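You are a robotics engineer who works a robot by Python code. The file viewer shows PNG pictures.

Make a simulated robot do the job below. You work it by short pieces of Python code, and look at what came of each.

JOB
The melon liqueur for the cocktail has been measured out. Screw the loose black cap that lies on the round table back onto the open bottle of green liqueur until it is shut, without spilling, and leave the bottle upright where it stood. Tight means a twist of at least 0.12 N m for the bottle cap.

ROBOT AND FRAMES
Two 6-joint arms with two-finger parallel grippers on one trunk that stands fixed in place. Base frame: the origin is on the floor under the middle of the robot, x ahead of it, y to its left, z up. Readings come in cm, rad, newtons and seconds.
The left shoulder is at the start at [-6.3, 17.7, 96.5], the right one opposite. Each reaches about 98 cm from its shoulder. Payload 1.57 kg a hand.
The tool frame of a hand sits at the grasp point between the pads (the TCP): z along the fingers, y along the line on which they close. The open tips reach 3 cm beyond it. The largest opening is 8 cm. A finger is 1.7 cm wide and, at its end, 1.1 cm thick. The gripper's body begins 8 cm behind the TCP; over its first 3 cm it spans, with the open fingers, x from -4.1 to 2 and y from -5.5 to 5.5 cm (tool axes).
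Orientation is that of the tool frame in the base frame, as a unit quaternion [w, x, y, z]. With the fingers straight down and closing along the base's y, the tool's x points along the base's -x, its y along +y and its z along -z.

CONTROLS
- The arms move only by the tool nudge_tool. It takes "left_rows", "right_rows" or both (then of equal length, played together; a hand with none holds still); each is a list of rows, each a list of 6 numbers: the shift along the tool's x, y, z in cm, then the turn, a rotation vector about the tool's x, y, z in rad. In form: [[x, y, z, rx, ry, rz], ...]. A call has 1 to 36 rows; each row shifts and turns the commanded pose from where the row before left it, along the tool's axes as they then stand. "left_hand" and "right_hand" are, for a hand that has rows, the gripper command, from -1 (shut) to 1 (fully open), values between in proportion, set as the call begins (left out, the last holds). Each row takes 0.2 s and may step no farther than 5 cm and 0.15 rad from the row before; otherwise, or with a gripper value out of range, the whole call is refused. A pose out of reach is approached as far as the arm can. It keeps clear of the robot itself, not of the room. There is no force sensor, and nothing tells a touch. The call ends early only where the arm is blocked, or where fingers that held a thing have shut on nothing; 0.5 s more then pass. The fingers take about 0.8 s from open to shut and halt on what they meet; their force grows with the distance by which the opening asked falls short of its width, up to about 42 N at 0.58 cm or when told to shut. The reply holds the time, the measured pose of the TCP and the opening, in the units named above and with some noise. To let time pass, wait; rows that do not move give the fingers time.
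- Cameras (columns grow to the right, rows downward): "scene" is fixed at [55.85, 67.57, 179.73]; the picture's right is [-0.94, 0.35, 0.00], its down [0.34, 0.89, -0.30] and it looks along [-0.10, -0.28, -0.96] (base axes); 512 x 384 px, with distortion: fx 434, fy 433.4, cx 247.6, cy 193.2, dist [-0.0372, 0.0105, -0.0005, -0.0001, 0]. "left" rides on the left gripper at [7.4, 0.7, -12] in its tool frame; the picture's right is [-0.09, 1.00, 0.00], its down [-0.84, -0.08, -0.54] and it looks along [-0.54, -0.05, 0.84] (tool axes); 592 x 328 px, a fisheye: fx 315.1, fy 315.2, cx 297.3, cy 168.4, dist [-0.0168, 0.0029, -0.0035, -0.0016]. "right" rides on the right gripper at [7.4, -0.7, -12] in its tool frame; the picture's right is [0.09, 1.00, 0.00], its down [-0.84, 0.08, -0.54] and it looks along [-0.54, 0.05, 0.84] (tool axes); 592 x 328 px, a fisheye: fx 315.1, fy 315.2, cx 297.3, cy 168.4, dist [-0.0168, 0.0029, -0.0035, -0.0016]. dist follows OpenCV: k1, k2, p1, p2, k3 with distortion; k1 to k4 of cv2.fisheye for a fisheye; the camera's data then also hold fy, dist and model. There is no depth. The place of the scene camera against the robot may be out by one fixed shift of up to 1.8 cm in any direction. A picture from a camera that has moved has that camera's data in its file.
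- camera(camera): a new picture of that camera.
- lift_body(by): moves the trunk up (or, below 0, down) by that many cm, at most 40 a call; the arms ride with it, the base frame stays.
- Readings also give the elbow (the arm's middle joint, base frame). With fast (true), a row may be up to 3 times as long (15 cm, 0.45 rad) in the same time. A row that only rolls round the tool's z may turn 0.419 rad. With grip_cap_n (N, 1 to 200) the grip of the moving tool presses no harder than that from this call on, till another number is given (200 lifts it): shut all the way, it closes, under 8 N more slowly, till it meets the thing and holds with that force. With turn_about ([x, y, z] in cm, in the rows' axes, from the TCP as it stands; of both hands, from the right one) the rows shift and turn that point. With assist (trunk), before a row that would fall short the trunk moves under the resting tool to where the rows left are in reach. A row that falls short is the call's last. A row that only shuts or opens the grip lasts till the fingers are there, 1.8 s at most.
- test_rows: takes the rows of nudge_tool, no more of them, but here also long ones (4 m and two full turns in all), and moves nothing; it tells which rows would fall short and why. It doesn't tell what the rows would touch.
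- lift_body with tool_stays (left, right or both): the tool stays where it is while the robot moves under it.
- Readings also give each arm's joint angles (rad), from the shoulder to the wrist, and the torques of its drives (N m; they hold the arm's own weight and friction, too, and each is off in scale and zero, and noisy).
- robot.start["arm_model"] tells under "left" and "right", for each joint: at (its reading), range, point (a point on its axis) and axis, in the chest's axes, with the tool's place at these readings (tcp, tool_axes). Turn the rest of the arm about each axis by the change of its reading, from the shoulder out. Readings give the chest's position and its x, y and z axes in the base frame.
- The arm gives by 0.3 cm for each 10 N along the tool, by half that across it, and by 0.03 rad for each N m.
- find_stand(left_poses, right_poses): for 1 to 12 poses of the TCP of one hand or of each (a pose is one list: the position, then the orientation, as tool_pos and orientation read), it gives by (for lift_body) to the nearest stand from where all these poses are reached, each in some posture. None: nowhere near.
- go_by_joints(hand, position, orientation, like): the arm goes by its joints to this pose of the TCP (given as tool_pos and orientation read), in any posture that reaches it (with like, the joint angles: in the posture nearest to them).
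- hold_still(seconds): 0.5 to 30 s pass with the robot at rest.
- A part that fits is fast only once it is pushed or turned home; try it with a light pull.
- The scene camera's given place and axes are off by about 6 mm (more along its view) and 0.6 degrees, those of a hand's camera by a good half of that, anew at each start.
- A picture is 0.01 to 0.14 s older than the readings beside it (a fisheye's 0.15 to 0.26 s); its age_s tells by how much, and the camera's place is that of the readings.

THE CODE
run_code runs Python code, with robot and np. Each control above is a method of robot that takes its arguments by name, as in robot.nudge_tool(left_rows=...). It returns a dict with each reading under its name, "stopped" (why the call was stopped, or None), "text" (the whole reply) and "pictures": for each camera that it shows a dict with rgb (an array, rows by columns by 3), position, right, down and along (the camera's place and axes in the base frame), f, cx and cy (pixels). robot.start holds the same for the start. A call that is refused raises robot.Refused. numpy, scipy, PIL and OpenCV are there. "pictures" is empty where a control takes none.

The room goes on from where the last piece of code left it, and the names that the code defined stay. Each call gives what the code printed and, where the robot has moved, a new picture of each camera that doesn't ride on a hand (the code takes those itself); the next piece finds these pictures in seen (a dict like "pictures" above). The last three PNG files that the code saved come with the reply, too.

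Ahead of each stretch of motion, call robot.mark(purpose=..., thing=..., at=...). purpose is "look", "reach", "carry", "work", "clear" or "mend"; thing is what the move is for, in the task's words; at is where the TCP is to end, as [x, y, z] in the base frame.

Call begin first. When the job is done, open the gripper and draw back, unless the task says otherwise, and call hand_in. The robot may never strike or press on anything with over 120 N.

Request:
begin()

```text
The code runs in /workdir/runs/start0.
clock: 0.0
left_tool_pos: [35.16, 37.71, 126.83]
left_orientation: [0.001, 0.0, 1.0, 0.0]
left_gripper_width: 8.01
left_joint angles: [0.553, 0.272, 0.0, 0.641, 0.086, 1.433, -0.56]
left_joint torques: [-0.4, -12.19, -1.82, -8.25, 0.07, -0.18, 0.12]
left_elbow: [6.63, 22.56, 127.92]
right_tool_pos: [44.85, 5.33, 116.35]
right_orientation: [0.0, 0.0, 1.0, 0.0]
right_gripper_width: 7.99
right_joint angles: [-0.485, 0.398, 0.0, 0.963, -0.077, 1.428, 0.49]
right_joint torques: [-0.88, -17.7, -0.48, -9.4, 0.05, -0.06, -0.08]
right_elbow: [10.77, -11.25, 125.63]
trunk travel left (down, up): [-24.9, 7.9]
chest position: [-9.24, 0.03, 96.96]
chest axes: [[0.987, 0.0, -0.1607], [0.0, 1.0, 0.0], [0.1607, 0.0, 0.987]]
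at 0 s; pictures: scene
```

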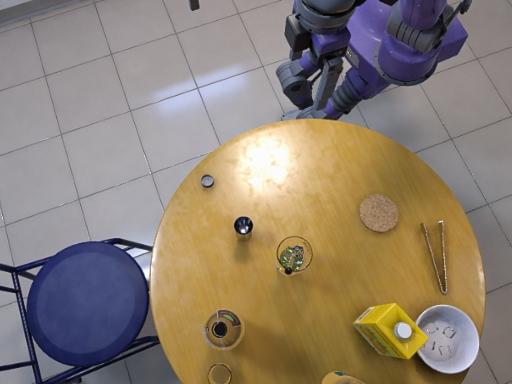

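```python
from PIL import Image
import cv2
print(robot.start.keys())
print(robot.start['arm_model'])
P={}
for c in ['scene','left','right']:
    r=robot.camera(camera=c)
    p=r['pictures'][c]; P[c]=p
    print({k:v for k,v in p.items() if k!='rgb'})
    im=Image.fromarray(p['rgb']); im.resize((im.width*3,im.height*3) if c=='scene' else (im.width*2,im.height*2),Image.LANCZOS).save(c+'.png')
```

```text
dict_keys(['stopped', 'text', 'clock', 'left_tool_pos', 'left_orientation', 'left_gripper_width', 'left_joint angles', 'left_joint torques', 'left_elbow', 'right_tool_pos', 'right_orientation', 'right_gripper_width', 'right_joint angles', 'right_joint torques', 'right_elbow', 'trunk travel left (down, up)', 'chest position', 'chest axes', 'pictures', 'arm_model'])
{'left': {'at': [0.55397, 0.2721, 0.0, 0.64036, 0.08535, 1.43361, -0.55973], 'range': [[-2.25147, 2.25147], [-0.90757, 1.46608], [0.0, 0.0], [0.48869, 2.9147], [-2.86234, 2.86234], [-2.00713, 2.00713], [-3.00197, 3.00197]], 'point': [[3.0, 17.66, -16.19], [3.0, 17.66, 0.0], [5.35, 19.11, 9.92], [10.85, 22.51, 33.06], [26.94, 32.46, 58.46], [35.45, 37.73, 58.46], [36.49, 37.73, 52.05]], 'axis': [[0.0, 0.0, 1.0], [0.0, 0.0, 0.0], [0.0, 0.0, 0.0], [0.0, 0.0, 0.0], [-0.8505, -0.526, 0.0], [-0.5241, 0.8474, -0.0853], [-0.1608, -0.0001, 0.987]], 'slides': [False, False, False, False, False, False, False], 'tcp': [38.98, 37.73, 36.75], 'tool_axes': [[-0.987, -0.0001, -0.1608], [-0.0001, 1.0, 0.0001], [0.1608, 0.0001, -0.987]]}, 'right': {'at': [-0.48538, 0.39811, 0.0, 0.96395, -0.0761, 1.4275, 0.49079], 'range': [[-2.25147, 2.25147], [-0.90757, 1.46608], [0.0, 0.0], [0.48869, 2.9147], [-2.86234, 2.86234], [-2.00713, 2.00713], [-3.00197, 3.00197]], 'point': [[3.0, -17.66, -16.19], [3.0, -17.66, 0.0], [6.53, -15.79, 9.49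], [14.77, -11.45, 31.64], [37.79, 0.69, 49.7], [46.63, 5.36, 49.7], [47.68, 5.36, 43.29]], 'axis': [[0.0, 0.0, -1.0], [0.0, 0.0, 0.0], [0.0, 0.0, 0.0], [0.0, 0.0, 0.0], [0.8845, 0.4666, 0.0], [-0.4652, 0.8819, -0.076], [0.1613, 0.0001, -0.9869]], 'slides': [False, False, False, False, False, False, False], 'tcp': [50.18, 5.36, 27.99], 'tool_axes': [[-0.9869, -0.0001, -0.1613], [-0.0001, 1.0, 0.0001], [0.1613, 0.0001, -0.9869]]}}
{'position': array([ 55.85,  67.57, 179.73]), 'right': array([-0.9365,  0.3507,  0.    ]), 'down': array([ 0.335 ,  0.8947, -0.2955]), 'along': array([-0.1036, -0.2768, -0.9553]), 'f': 434.0, 'cx': 247.6, 'cy': 193.2, 'fy': 433.4, 'dist': array([-0.0372,  0.0105, -0.0005, -0.0001,  0.    ]), 'model': 'radial', 'age_s': 0.049}
{'position': array([ 27.85,  38.31, 139.02]), 'right': array([ 9.110e-02,  9.959e-01, -4.000e-04]), 'down': array([ 0.8358, -0.0762,  0.5437]), 'along': array([ 0.5414, -0.0499, -0.8393]), 'f': 315.1, 'cx': 297.3, 'cy': 168.4, 'fy': 315.2, 'dist': array([-0.0168,  0.0029, -0.0035, -0.0016]), 'model': 'fisheye', 'age_s': 0.248}
{'position': array([ 37.37,   4.67, 128.56]), 'right': array([-9.390e-02,  9.955e-01,  6.000e-04]), 'down': array([0.8364, 0.0785, 0.5425]), 'along': array([ 0.54  ,  0.0515, -0.8401]), 'f': 315.1, 'cx': 297.3, 'cy': 168.4, 'fy': 315.2, 'dist': array([-0.0168,  0.0029, -0.0035, -0.0016]), 'model': 'fisheye', 'age_s': 0.243}
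at 0 s; pictures: scene.png, left.png, right.png
```

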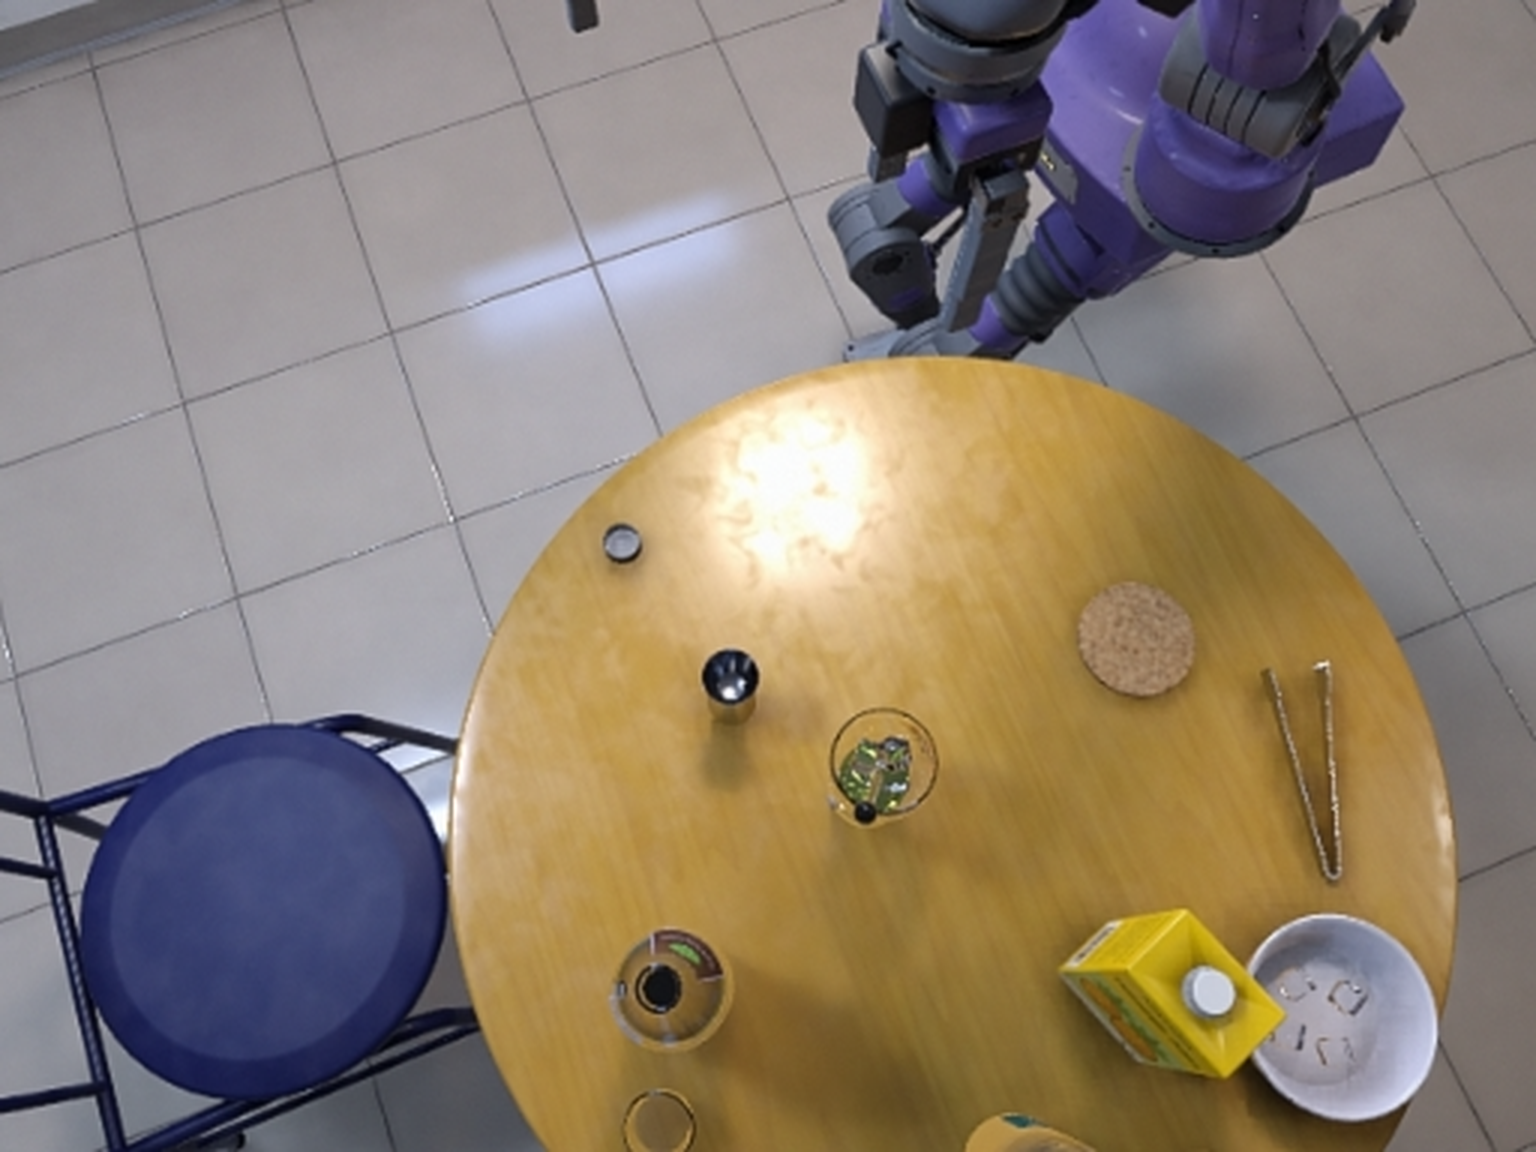

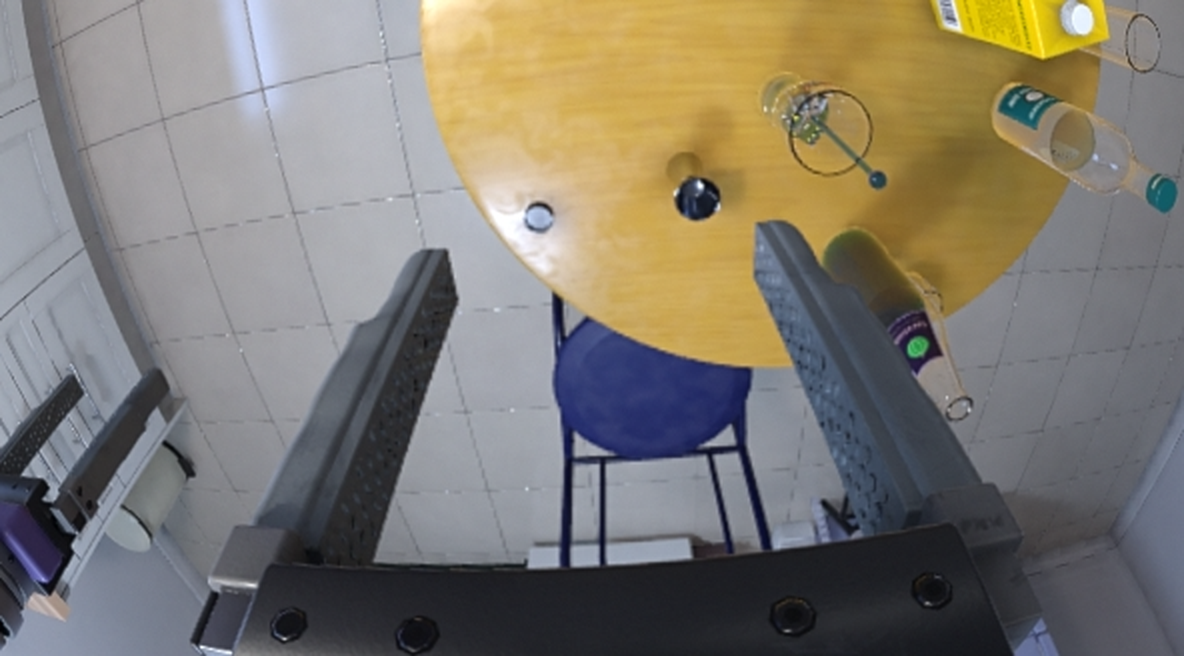

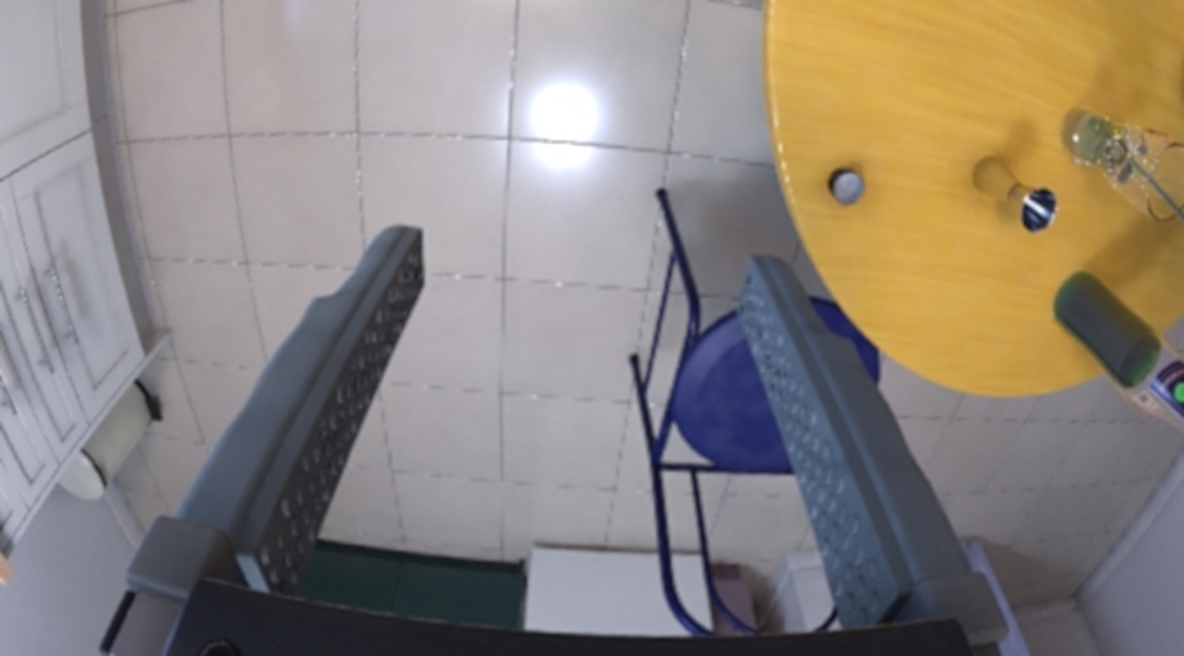

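```python
from scipy.spatial.transform import Rotation as Rot
def K(p): return np.array([[p['f'],0,p['cx']],[0,p['fy'],p['cy']],[0,0,1.]])
def Rc(p): return np.array([p['right'],p['down'],p['along']]).T
def ray(p,u,v):
    pt=np.array([[[u,v]]],float)
    n=(cv2.fisheye.undistortPoints(pt,K(p),np.array(p['dist'])) if p['model']=='fisheye' else cv2.undistortPoints(pt,K(p),np.array(p['dist'])))[0,0]
    d=Rc(p)@np.array([n[0],n[1],1]); return np.array(p['position']),d/np.linalg.norm(d)
def proj(p,X):
    X=np.atleast_2d(X).astype(float); Y=(X-p['position'])@np.linalg.inv(Rc(p)).T
    z=np.zeros(3)
    return (cv2.fisheye.projectPoints(Y[None],z,z,K(p),np.array(p['dist']))[0][0] if p['model']=='fisheye' else cv2.projectPoints(Y,z,z,K(p),np.array(p['dist']))[0][:,0])
def tri(rs):
    A=np.zeros((3,3));b=np.zeros(3)
    for o,d in rs:
        M=np.eye(3)-np.outer(d,d);A+=M;b+=M@o
    X=np.linalg.solve(A,b)
    return X,[round(float(np.linalg.norm(np.cross(X-o,d))),2) for o,d in rs]
def onz(p,u,v,z):
    o,d=ray(p,u,v);return o+d*(z-o[2])/d[2]
from PIL import ImageDraw
def crop(p,u,v,h=24,s=12,marks=[],gamma=1):
    u0,v0=int(u)-h,int(v)-h
    a=p['rgb']
    if gamma!=1: a=(255*(a/255.)**gamma).astype(np.uint8)
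    im=Image.fromarray(a).crop((u0,v0,u0+2*h,v0+2*h)).resize((2*h*s,2*h*s),Image.BICUBIC)
    d=ImageDraw.Draw(im)
    st=5 if h<=30 else (10 if h<=70 else 20)
    for k in range(u0,u0+2*h):
        if k%st==0: x=(k-u0+.5)*s; d.line([x,0,x,8],fill='red'); d.text((x-8,9),str(k),fill='red')
    for k in range(v0,v0+2*h):
        if k%st==0: y=(k-v0+.5)*s; d.line([0,y,8,y],fill='red'); d.text((9,y-5),str(k),fill='red')
    for m in marks:
        x=(m[0]-u0+.5)*s;y=(m[1]-v0+.5)*s; d.ellipse([x-1,y-1,x+1,y+1],fill='red')
    return im
def sheet(ims,name,cols=3):
    w=max(i.width for i in ims);h=max(i.height for i in ims)
    cols=min(cols,len(ims)); S=Image.new('RGB',(w*cols,h*((len(ims)+cols-1)//cols)))
    for k,i in enumerate(ims): S.paste(i,(k%cols*w,k//cols*h))
    S.save(name)
def snap(c,n=4):
    ps=[robot.camera(camera=c)['pictures'][c] for i in range(n)]
    p=dict(ps[-1]); p['rgb']=np.mean([q['rgb'] for q in ps],0).round().astype(np.uint8)
    for k in ['position','right','down','along']: p[k]=np.mean([q[k] for q in ps],0)
    return p
P0=P
sheet([crop(P['scene'],207,181,20),crop(P['left'],269,108,20),crop(P['right'],423,93,20)],'a.png')
sheet([crop(P['scene'],223,330,30,10),crop(P['left'],450,160,60,5),crop(P['right'],550,170,50,6)],'b.png')
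```

```text
at 0 s; pictures: a.png, b.png
```

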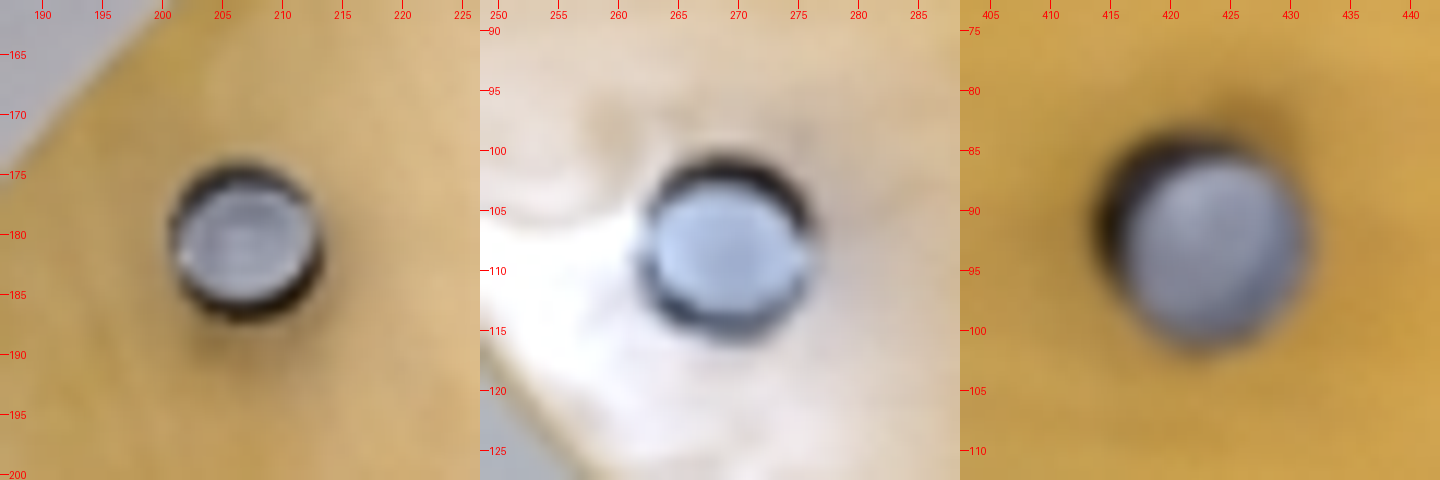

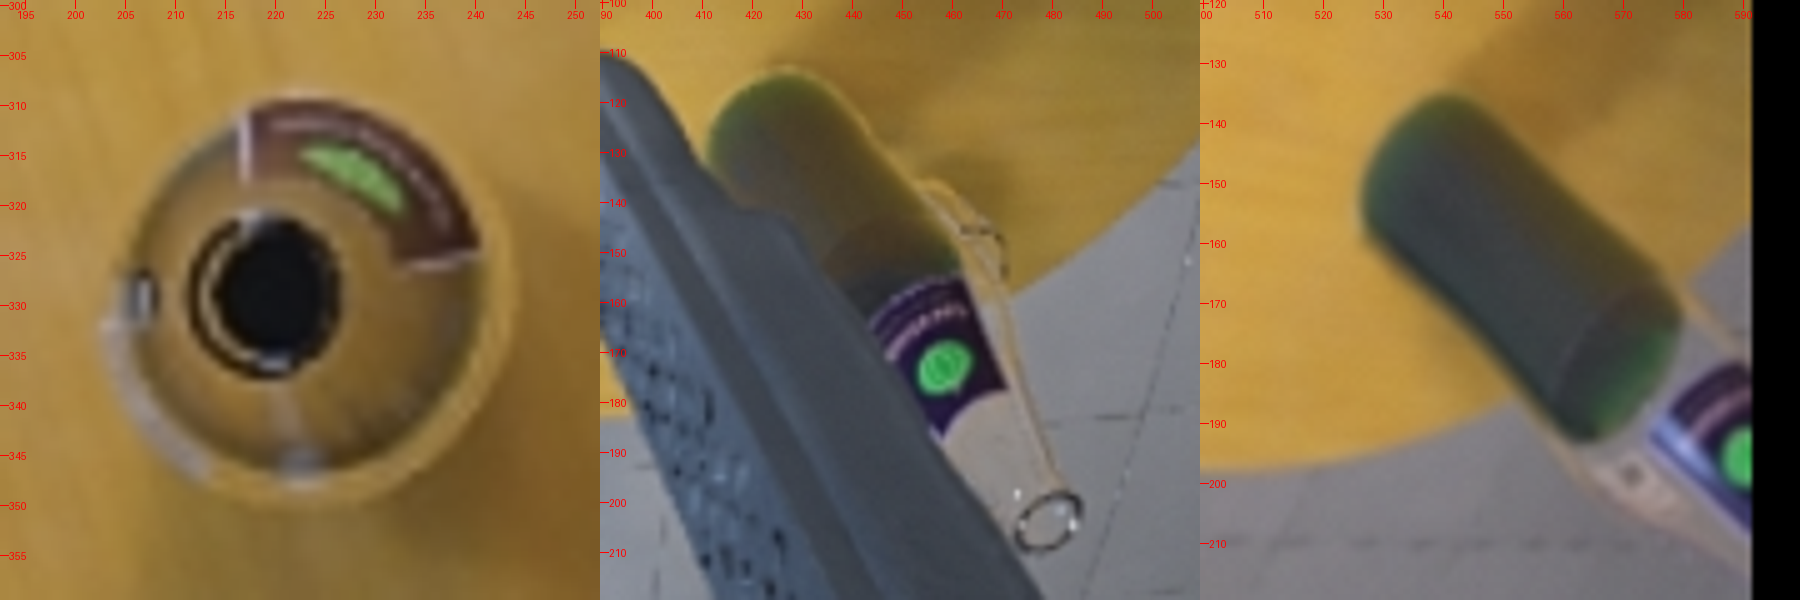

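```python
S,L,Rr=P['scene'],P['left'],P['right']
np.set_printoptions(precision=3,suppress=True)
print('cap',tri([ray(S,206.9,180.3),ray(L,269,109),ray(Rr,423.6,93.5)]))
print('cap LR',tri([ray(L,269,109),ray(Rr,423.6,93.5)]))
print('mouth',tri([ray(S,219,329.2),ray(L,479.3,203.7)]))
print('jigger',tri([ray(S,730.5/3-.33,676/3-.33),ray(L,697/2-.25,199/2-.25),ray(Rr,1038/2-.25,210/2-.25)]))
print('jigger LR',tri([ray(L,697/2-.25,199/2-.25),ray(Rr,1038/2-.25,210/2-.25)]))
print('glass',tri([ray(S,884/3-.33,761/3-.33),ray(L,831/2-.25,132/2-.25)]))
print('stirrer',tri([ray(S,864/3-.33,812/3-.33),ray(L,877/2-.25,180/2-.25)]))
print('carton',tri([ray(S,1212/3-.33,992/3-.33),ray(L,1078/2-.25,17/2-.25)]))
print('bottle base',tri([ray(L,425,128),ray(Rr,539,149)]))
for z in [72,75,78]:
    print(z,'bottle2 base',onz(L,1018/2,112/2,z),'shot',onz(S,658/3,1124/3,z+6), onz(L,425,128,z),onz(Rr,539,149,z))
for z in [100,105,108]: print(onz(L,1161/2,193/2,z))
```

```text
cap (array([53.034, 30.038, 74.887]), [0.26, 0.34, 0.12])
cap LR (array([52.845, 29.808, 75.536]), [0.11, 0.11])
mouth (array([ 60.615,  66.141, 103.286]), [0.15, 0.15])
jigger (array([48.977, 46.224, 83.482]), [0.19, 0.29, 0.18])
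jigger LR (array([48.792, 45.871, 84.029]), [0.11, 0.11])
glass (array([41.451, 57.086, 88.8  ]), [0.03, 0.03])
stirrer (array([44.595, 60.172, 92.379]), [0.07, 0.07])
carton (array([28.55 , 78.612, 94.553]), [0.01, 0.01])
bottle base (array([59.969, 65.252, 76.219]), [0.06, 0.06])
72 bottle2 base [42.698 89.812 72.   ] shot [65.182 74.869 78.   ] [62.05  67.041 72.   ] [61.865 70.18  72.   ]
75 bottle2 base [42.033 87.507 75.   ] shot [64.906 74.654 81.   ] [60.519 65.755 75.   ] [60.566 66.705 75.   ]
78 bottle2 base [41.369 85.201 78.   ] shot [64.631 74.439 84.   ] [58.989 64.469 78.   ] [59.266 63.23  78.   ]
[ 42.33   88.017 100.   ]
[ 40.474  81.647 105.   ]
[ 39.361  77.826 108.   ]
at 0 s; pictures: none, as the robot has not moved
```

```python
def q_of(R):
    x,y,z,w=Rot.from_matrix(R).as_quat(); return [float(w),float(x),float(y),float(z)]
def R_of(q): return Rot.from_quat([q[1],q[2],q[3],q[0]]).as_matrix()
def Rz(a): return Rot.from_euler('z',a,degrees=True).as_matrix()
def Ry(a): return Rot.from_euler('y',a,degrees=True).as_matrix()
def Rx(a): return Rot.from_euler('x',a,degrees=True).as_matrix()
RD=np.diag([-1.,1,-1])
def ori(yaw,tilt=0,roll=0): # tilt from straight down toward heading yaw
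    return Rz(yaw)@Ry(-tilt)@RD@Rz(roll)
def pose(p,R): return [float(x) for x in p]+q_of(R)
def fs(**k):
    try:
        r=robot.find_stand(**k); return r['text']
    except robot.Refused as e: return 'REF '+str(e)
print(ori(0,90))
print('L top',fs(left_poses=[pose([60.6,66.1,105],ori(35))]))
for t in (30,45,60,90):
    print('L tilt',t,fs(left_poses=[pose([60.6,66.1,98],ori(35,t))]))
print('L body',fs(left_poses=[pose([60.6,66.1,86],ori(35,90))]))
print('R side',fs(right_poses=[pose([60.6,66.1,98],ori(52,90))]))
print('R side',fs(right_poses=[pose([60.6,66.1,86],ori(52,90))]))
print('L cap',fs(left_poses=[pose([53,30,77],ori(12))]))
print('R cap',fs(right_poses=[pose([53,30,77],ori(38))]))
for p in ([40,32,106],[35,35,106],[45,30,106],[30,32,106]):
    print('R top',p,fs(right_poses=[pose(p,ori(38))]))
```

```text
[[-0.  0.  1.]
 [ 0.  1.  0.]
 [-1.  0. -0.]]
L top by: None
L tilt 30 by: None
L tilt 45 by: 0.0
L tilt 60 by: 0.0
L tilt 90 by: 0.0
L body by: 0.0
R side by: None
R side by: None
L cap by: 0.0
R cap by: None
R top [40, 32, 106] by: None
R top [35, 35, 106] by: None
R top [45, 30, 106] by: None
R top [30, 32, 106] by: 0.0
at 0 s; pictures: scene
```

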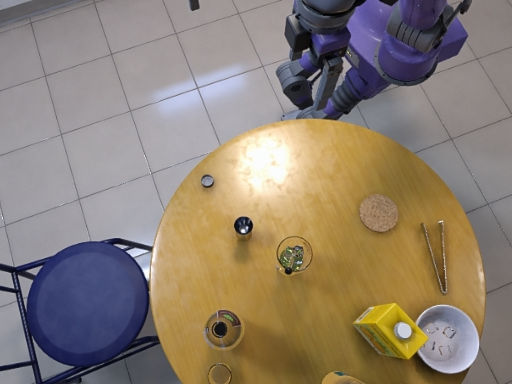

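```python
S,L,Rr=snap('scene',6),snap('left',6),snap('right',6)
S0,L0,R0=S,L,Rr
def sideview(p,xy,z0,z1,w=6,s=25,gamma=1):
    d=np.array(xy)-p['position'][:2]; d/=np.linalg.norm(d); e=np.array([d[1],-d[0]])
    a=np.arange(-w,w,1/s); z=np.arange(z1,z0,-1/s)
    A,Z=np.meshgrid(a,z)
    X=np.stack([xy[0]+A*e[0],xy[1]+A*e[1],Z],-1).reshape(-1,3)
    uv=proj(p,X).reshape(len(z),len(a),2).astype(np.float32)
    rgb=(255*(p['rgb']/255.)**gamma).astype(np.uint8)
    im=Image.fromarray(cv2.remap(rgb,uv[...,0],uv[...,1],cv2.INTER_CUBIC)); dr=ImageDraw.Draw(im)
    for k in range(int(np.ceil(z0)),int(z1)+1):
        y=(z1-k)*s; dr.line([0,y,10,y],fill='red'); dr.text((12,y-5),str(k),fill='red'); dr.line([w*s-2,y,w*s+2,y],fill='red')
    for k in range(-int(w),int(w)+1):
        x=(k+w)*s; dr.line([x,0,x,10],fill='red'); dr.text((x-3,12),str(k),fill='red')
    return im
sheet([sideview(L,[60.6,66.1],68,107),sideview(Rr,[60.6,66.1],68,107)],'a.png')
# top view of table
def topview(p,z,x0,x1,y0,y1,s=10):
    xs=np.arange(x1,x0,-1/s); ys=np.arange(y1,y0,-1/s)
    Y,X=np.meshgrid(ys,xs)
    uv=proj(p,np.stack([X,Y,0*X+z],-1).reshape(-1,3)).reshape(len(xs),len(ys),2).astype(np.float32)
    im=Image.fromarray(cv2.remap(p['rgb'],uv[...,0],uv[...,1],cv2.INTER_CUBIC)); dr=ImageDraw.Draw(im)
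    st=10 if x1-x0>30 else 1
    for x in range(int(np.ceil(x0/st))*st,int(x1)+1,st):
        dr.text((2,(x1-x)*s-5),str(x),fill='red')
        for y in range(int(np.ceil(y0/st))*st,int(y1)+1,st):
            u,v=(y1-y)*s,(x1-x)*s; dr.line([u-2,v,u+2,v],fill='red');dr.line([u,v-2,u,v+2],fill='red'); dr.text((u-5,2),str(y),fill='red')
    return im
topview(S,74,-15,85,10,105).save('b.png')
```

```text
at 0 s; pictures: a.png, b.png
```

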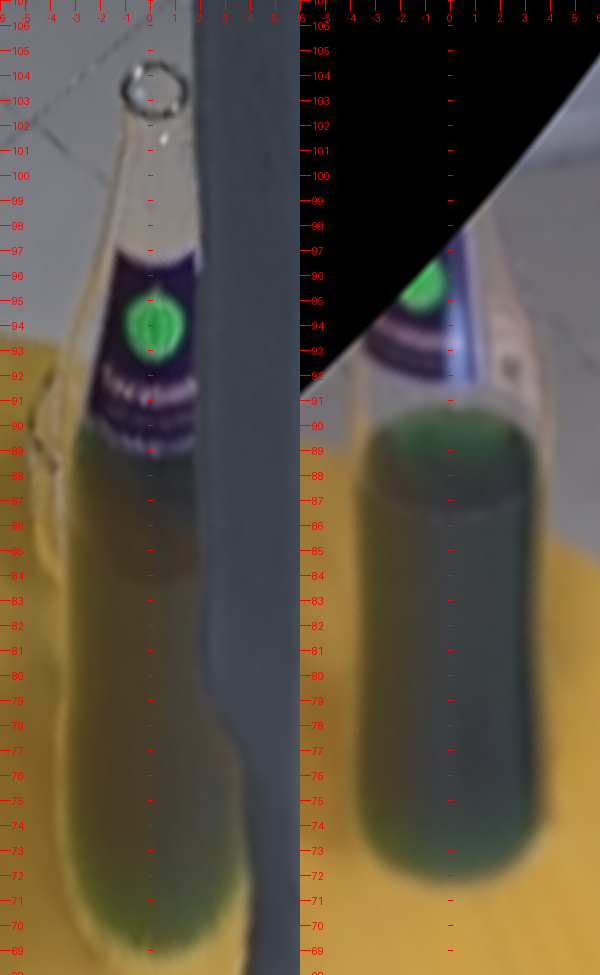

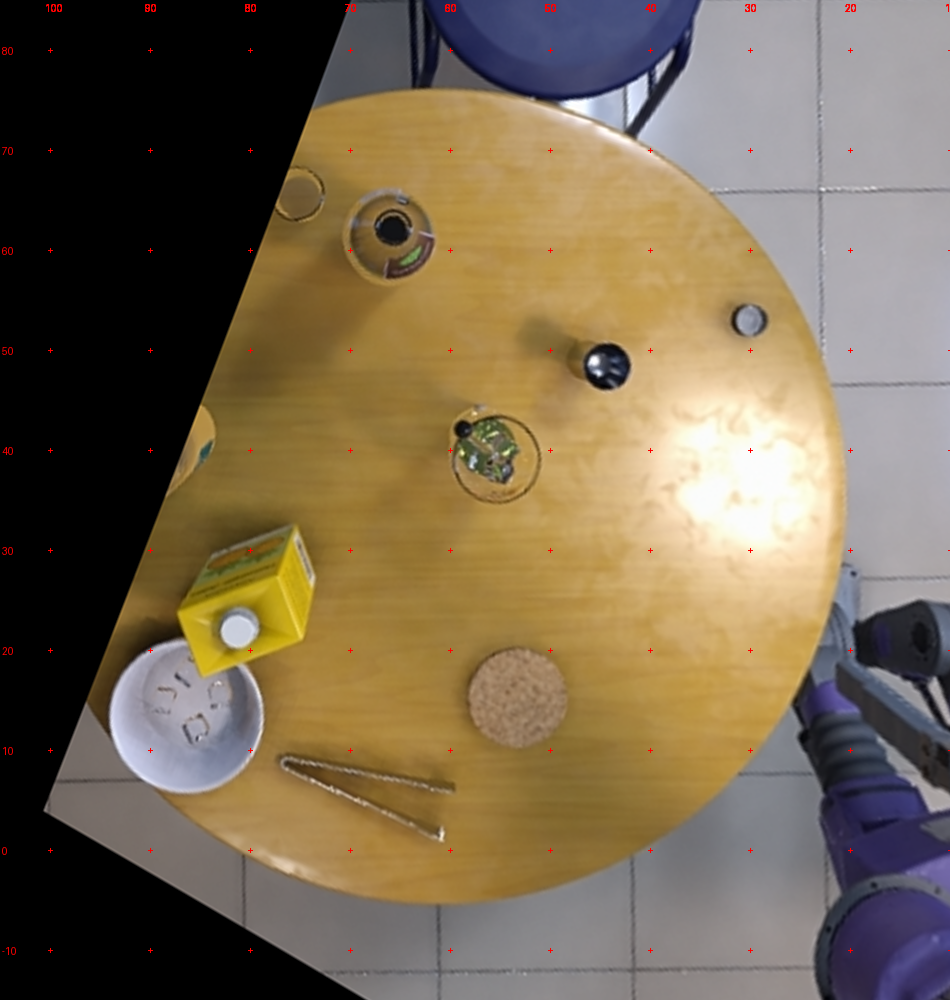

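```python
from scipy.interpolate import CubicSpline, PchipInterpolator
last=robot.start
def ik(hand,p,R,st=None):
    st=st or last
    C=np.array(st['chest axes']).T; c=np.array(st['chest position'])
    sg=1 if hand=='left' else -1
    W=C.T@(np.array(p)-22*R[:,2]-c)-np.array([3,17.66*sg,0])
    q0=np.arctan2(W[1],W[0]); r=np.hypot(W[0],W[1])-10; z=W[2]; D=np.hypot(r,z); a,b=34.32,31.67
    if D>a+b: return None
    th=np.arctan2(r,z)
    q1=th-np.arccos((a*a+D*D-b*b)/(2*a*D)); q3=th+np.arccos((b*b+D*D-a*a)/(2*b*D))
    M=Rz(np.degrees(q0)).T@C.T@R@ori(0,90).T
    e=Rot.from_matrix(M).as_euler('XYX')
    return np.array([q0*sg,q1,0,q3,-sg*e[0],e[1],-sg*e[2]])
for h in ('left','right'): print(ik(h,last[h+'_tool_pos'],R_of(last[h+'_orientation'])),last[h+'_joint angles'])
C=np.array(last['chest axes']).T
cmd={h:[C@np.array(robot.start['arm_model'][h]['tcp'])+np.array(last['chest position']),RD.copy()] for h in ('left','right')}
print(cmd)
def rows_of(start,poses):
    p,R=start; rows=[]
    for p2,R2 in poses:
        rows.append([float(x) for x in np.r_[R.T@(np.array(p2)-p),Rot.from_matrix(R.T@R2).as_rotvec()]]); p,R=np.array(p2),R2
    return rows
def ease(n):
    t=np.arange(1,n+1)/n; return t*t*(3-2*t)
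from math import comb
def bez(cps,n):
    # control points: x,y,z,yaw,tilt,roll
    cps=np.array(cps,float); m=len(cps)-1; out=[]
    for s in ease(n):
        v=sum(comb(m,k)*s**k*(1-s)**(m-k)*cps[k] for k in range(m+1))
        out.append((v[:3],ori(*v[3:])))
    return out
def check(hand,poses,start=None,every=3):
    rows=np.array(rows_of(start or cmd[hand],poses))
    print('max step',np.linalg.norm(rows[:,:3],axis=1).max().round(2),np.linalg.norm(rows[:,3:],axis=1).max().round(3))
    for i,(p,R) in enumerate(poses):
        if i%every==0 or i==len(poses)-1: print(i,np.round(p,1),ik(hand,p,R))
def test(left=None,right=None):
    k={}
    if left: k['left_rows']=rows_of(cmd['left'],left)
    if right: k['right_rows']=rows_of(cmd['right'],right)
    try: print(robot.test_rows(**k)['text'])
    except robot.Refused as e: print('REF',e)
def report(r,hands=('left','right')):
    for h in hands:
        Rm=R_of(r[h+'_orientation'])
        print(h,'pos',r[h+'_tool_pos'],'err',np.round(np.array(r[h+'_tool_pos'])-cmd[h][0],2),'rot err',Rot.from_matrix(Rm@cmd[h][1].T).as_rotvec(),'w',r[h+'_gripper_width'],'\n   q',r[h+'_joint angles'],'tq',r[h+'_joint torques'])
def go(left=None,right=None,quiet=False,**k):
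    global last
    if left: k['left_rows']=rows_of(cmd['left'],left)
    if right: k['right_rows']=rows_of(cmd['right'],right)
    r=robot.nudge_tool(**k); last=r
    if left: cmd['left']=[np.array(left[-1][0],float),left[-1][1]]
    if right: cmd['right']=[np.array(right[-1][0],float),right[-1][1]]
    if r['stopped']: print('STOPPED',r['text'])
    if not quiet:
        print('t',r['clock'],'chest',r['chest position']); report(r,[h for h,x in (('left',left),('right',right)) if x])
    return r
B=np.array([60.6,66.1]); T=np.array([35.,41.])
Rg=ori(52,60)
G=np.r_[B,101.7]; pre=G-9*Rg[:,2]
keys=[(pre,Rg),(G,Rg),(G+[0,0,13],Rg),([50,47,115],Rg),(np.r_[T,113],Rg),(np.r_[T,101.7],Rg),(np.r_[T,101.7]-3*Rg[:,2]+[0,0,5],Rg),([50,30,105],ori(80,10)),([53,30,77.3],ori(90)),([50,32,108],ori(140)),(np.r_[T,108],ori(190)),(np.r_[T,105],ori(190))]
check('left',keys,every=1); test(left=keys)
```

```text
[ 0.553  0.263  0.     0.652  0.086  1.432 -0.559] [0.553, 0.272, 0.0, 0.641, 0.086, 1.433, -0.56]
[-0.483  0.397  0.     0.97  -0.076  1.428  0.489] [-0.485, 0.398, 0.0, 0.963, -0.077, 1.428, 0.49]
{'left': [array([ 35.139,  37.76 , 126.968]), array([[-1.,  0.,  0.],
       [ 0.,  1.,  0.],
       [ 0.,  0., -1.]])], 'right': [array([ 44.786,   5.39 , 116.522]), array([[-1.,  0.,  0.],
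       [ 0.,  1.,  0.],
       [ 0.,  0., -1.]])]}
max step 36.76 1.357
0 [ 55.8  60.  106.2] [ 0.531  0.367  0.     1.681 -0.603  0.518  0.81 ]
1 [ 60.6  66.1 101.7] [ 0.572  0.626  0.     1.663 -0.541  0.496  0.739]
2 [ 60.6  66.1 114.7] [ 0.591  0.613  0.     1.262 -0.511  0.486  0.704]
3 [ 50  47 115] [ 0.35   0.004  0.     1.508 -0.816  0.637  1.063]
4 [ 35.  41. 113.] [ 0.324 -0.47   0.     1.529 -0.839  0.657  1.092]
5 [ 35.   41.  101.7] [ 0.303 -0.347  0.     1.943 -0.857  0.672  1.114]
6 [ 33.4  39.  108.2] [ 0.255 -0.511  0.     1.666 -0.893  0.709  1.162]
7 [ 50  30 105] [ 0.169  0.284  0.     1.387 -0.141  1.355  1.256]
8 [53.  30.  77.3] [0.209 0.668 0.    2.051 0.034 1.413 1.359]
9 [ 50  32 108] [0.278 0.361 0.    1.249 0.045 1.416 2.162]
10 [ 35.  41. 108.] [0.583 0.033 0.    1.399 0.089 1.436 2.727]
11 [ 35.  41. 105.] [0.577 0.034 0.    1.493 0.089 1.436 2.733]
every row is in reach
at 0 s; pictures: scene
```

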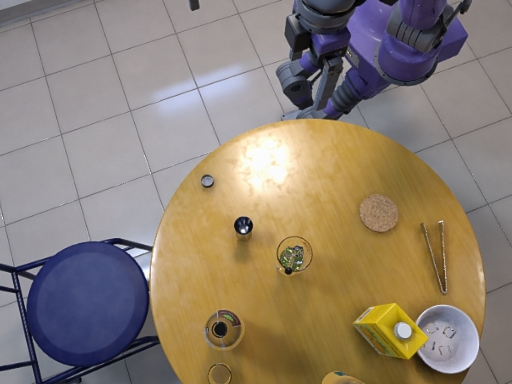

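```python
for yaw,tilt,roll in [(90,90,180),(90,90,0),(90,75,180),(90,75,0),(80,90,180),(80,90,0),(60,65,0),(60,65,180)]:
    R=ori(yaw,tilt,roll); p=np.r_[T,99.5]
    print((yaw,tilt,roll),ik('right',p,R),ik('right',p-10*R[:,2],R),fs(right_poses=[pose(p,R),pose(p-10*R[:,2],R)]))
```

```text
(90, 90, 180) [-0.738  0.588  0.     2.212  1.571  0.833  1.409] [-0.584  0.448  0.     2.309  1.571  0.986  1.409] by: 0.0
(90, 90, 0) [-0.738  0.588  0.     2.212  1.571  0.833 -1.732] [-0.584  0.448  0.     2.309  1.571  0.986 -1.732] by: 0.0
(90, 75, 180) [-0.76   0.496  0.     2.062  1.207  0.802  1.662] [-0.619  0.293  0.     2.066  1.248  0.935  1.6  ] by: 0.0
(90, 75, 0) [-0.76   0.496  0.     2.062  1.207  0.802 -1.479] [-0.619  0.293  0.     2.066  1.248  0.935 -1.541] by: 0.0
(80, 90, 180) [-0.792  0.542  0.     2.271  1.62   0.607  1.372] [-0.662  0.375  0.     2.394  1.612  0.737  1.381] by: 0.0
(80, 90, 0) [-0.792  0.542  0.     2.271  1.62   0.607 -1.77 ] [-0.662  0.375  0.     2.394  1.612  0.737 -1.761] by: 0.0
(60, 65, 0) [-0.961  0.372  0.     2.057  0.08   0.353 -0.234] [-0.954  0.072  0.     2.015  0.098  0.353 -0.253] by: 0.0
(60, 65, 180) [-0.961  0.372  0.     2.057  0.08   0.353  2.908] [-0.954  0.072  0.     2.015  0.098  0.353  2.888] by: 0.0
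at 0 s; pictures: scene
```

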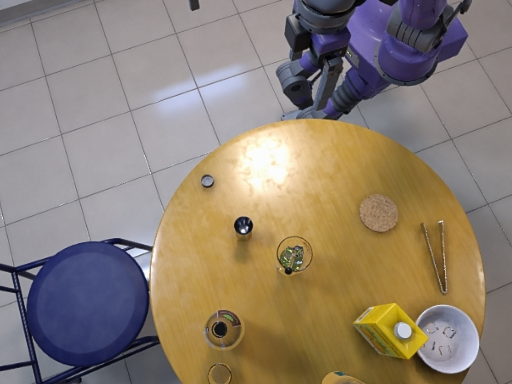

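```python
def read(n=8):
    rs=[robot.camera(camera='scene') for i in range(n)]
    o={}
    for k in rs[0]:
        if k in('stopped','text','pictures'): continue
        v=np.array([r[k] for r in rs],float)
        if 'orientation' in k: v*=np.sign(v@v[0])[:,None]
        o[k]=v.mean(0)
    return o
try:
    m=read(); print(m)
    for h in cmd: cmd[h][0]=m[h+'_tool_pos']
except Exception as e:
    print(e)
    for h in cmd: cmd[h][0]=np.array(robot.start[h+'_tool_pos'])
path=bez([np.r_[cmd['left'][0],0,0,0],np.r_[pre-13*Rg[:,2],45,45,0],np.r_[pre,52,60,0]],17)
check('left',path)
robot.mark(purpose='reach',thing='open bottle of green liqueur',at=[float(x) for x in G])
r=go(left=path)
L1=snap('left',5)
Image.fromarray(L1['rgb']).resize((1776,984),Image.BICUBIC).save('a.png')
print(proj(L1,np.r_[B,103.3]))
```

```text
could not convert string to float: ''
max step 3.37 0.139
0 [ 35.4  38.  126.5] [ 0.558  0.253  0.     0.67   0.094  1.421 -0.55 ]
3 [ 38.9  41.4 123. ] [ 0.612  0.148  0.     0.886  0.181  1.247 -0.431]
6 [ 44.4  47.  117.4] [ 0.617  0.077  0.     1.18   0.175  0.936 -0.165]
9 [ 49.8  52.8 112. ] [ 0.568  0.137  0.     1.448 -0.088  0.666  0.247]
12 [ 53.7  57.4 108.2] [ 0.537  0.272  0.     1.614 -0.428  0.552  0.631]
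15 [ 55.7  59.8 106.3] [ 0.531  0.36   0.     1.677 -0.593  0.52   0.799]
16 [ 55.8  60.  106.2] [ 0.531  0.367  0.     1.681 -0.603  0.518  0.81 ]
t 3.8 chest [-9.24, 0.03, 96.96]
left pos [55.74, 60.01, 106.35] err [-0.06  0.05  0.15] rot err [ 0.    -0.002  0.   ] w 8.01 
   q [0.532, 0.367, 0.0, 1.677, -0.6, 0.517, 0.808] tq [0.31, -15.95, -1.76, -11.54, -0.17, -0.66, 0.14]
[[299.731 113.297]]
at 4 s; pictures: scene, a.png
```

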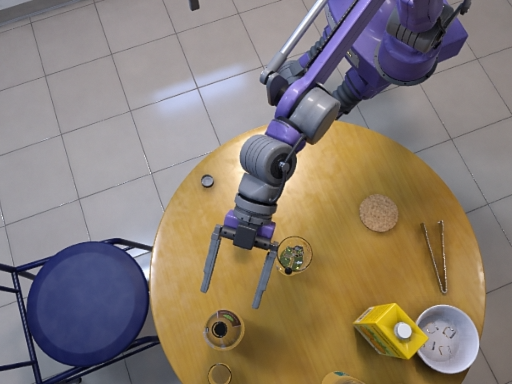

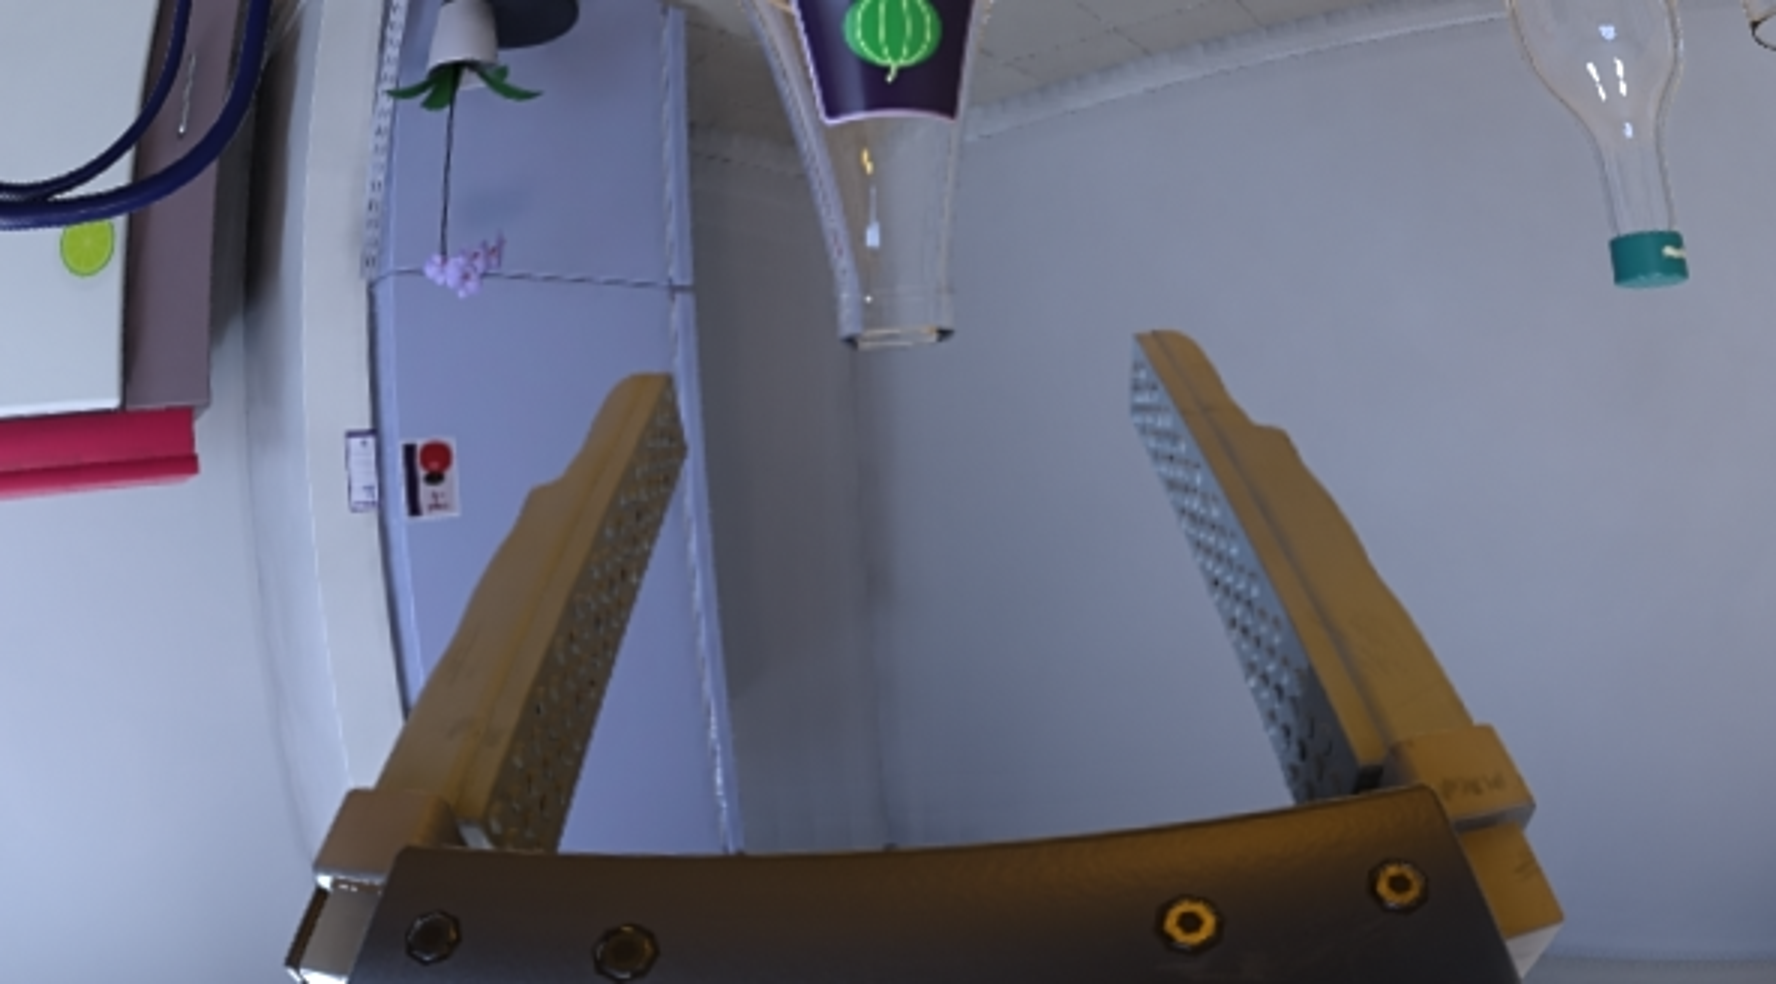

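```python
print(tri([ray(L1,897/3-.33,337/3-.33),ray(L0,479.3,203.7)]))
print(tri([ray(L1,897/3-.33,337/3-.33),ray(L0,479.3,203.7),ray(S0,219,329.2)]))
print(robot.camera(camera='scene')['text'])
S1=snap('scene')
p,R=cmd['left']
tips=[p+R@np.array([x,y,3]) for x in(-.85,.85) for y in(-4,4)]
print(proj(L1,tips)*3+1)
sheet([sideview(L1,B,94,106,w=5,s=50),crop(L1,225,135,25,10,proj(L1,tips)),crop(L1,380,125,25,10,proj(L1,tips)),crop(S1,230,300,45,6,proj(S1,tips))],'a.png',2)
```

```text
(array([ 60.762,  66.121, 103.198]), [0.05, 0.05])
(array([ 60.655,  66.139, 103.218]), [0.06, 0.13, 0.18])
taken
[[ 685.493  443.779]
 [1116.267  409.203]
 [ 667.285  361.366]
 [1117.764  323.405]]
at 4 s; pictures: a.png
```

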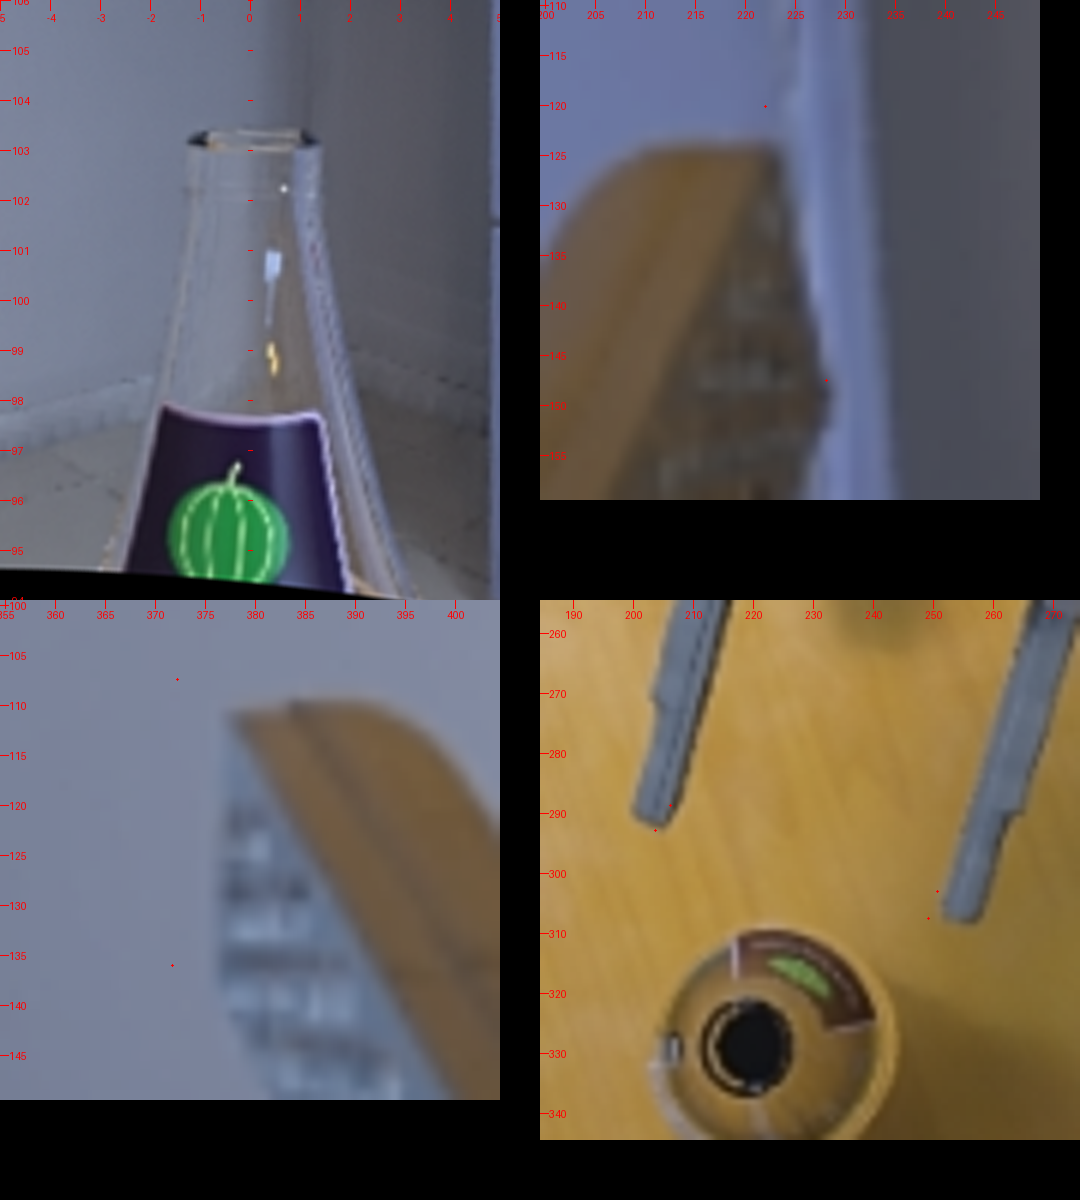

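```python
def line(a,b,n):
    (p,R),(p2,R2)=a,b; w=Rot.from_matrix(R.T@R2).as_rotvec()
    return [(np.array(p)+(np.array(p2)-p)*s,R@Rot.from_rotvec(w*s).as_matrix()) for s in ease(n)]
def W(w): return w/4-1
B=np.array([60.83,66.05]); G=np.r_[B,101.6]
robot.mark(purpose='reach',thing='open bottle of green liqueur',at=[float(x) for x in G])
r=go(left=line(cmd['left'],(G,Rg),7),left_hand=W(5))
L2=snap('left',3); S2=snap('scene',3)
sheet([crop(L2,297,160,100,4,proj(L2,[np.r_[B,103.1],G])),crop(S2,222,325,40,10,proj(S2,G))],'a.png')
```

```text
t 5.6 chest [-9.24, 0.03, 96.96]
left pos [60.67, 66.09, 101.63] err [-0.16  0.04  0.03] rot err [ 0.    -0.002  0.   ] w 5.0 
   q [0.571, 0.63, 0.0, 1.663, -0.541, 0.496, 0.74] tq [1.07, -19.67, -1.76, -11.91, -0.19, -0.76, 0.12]
at 6 s; pictures: scene, a.png
```

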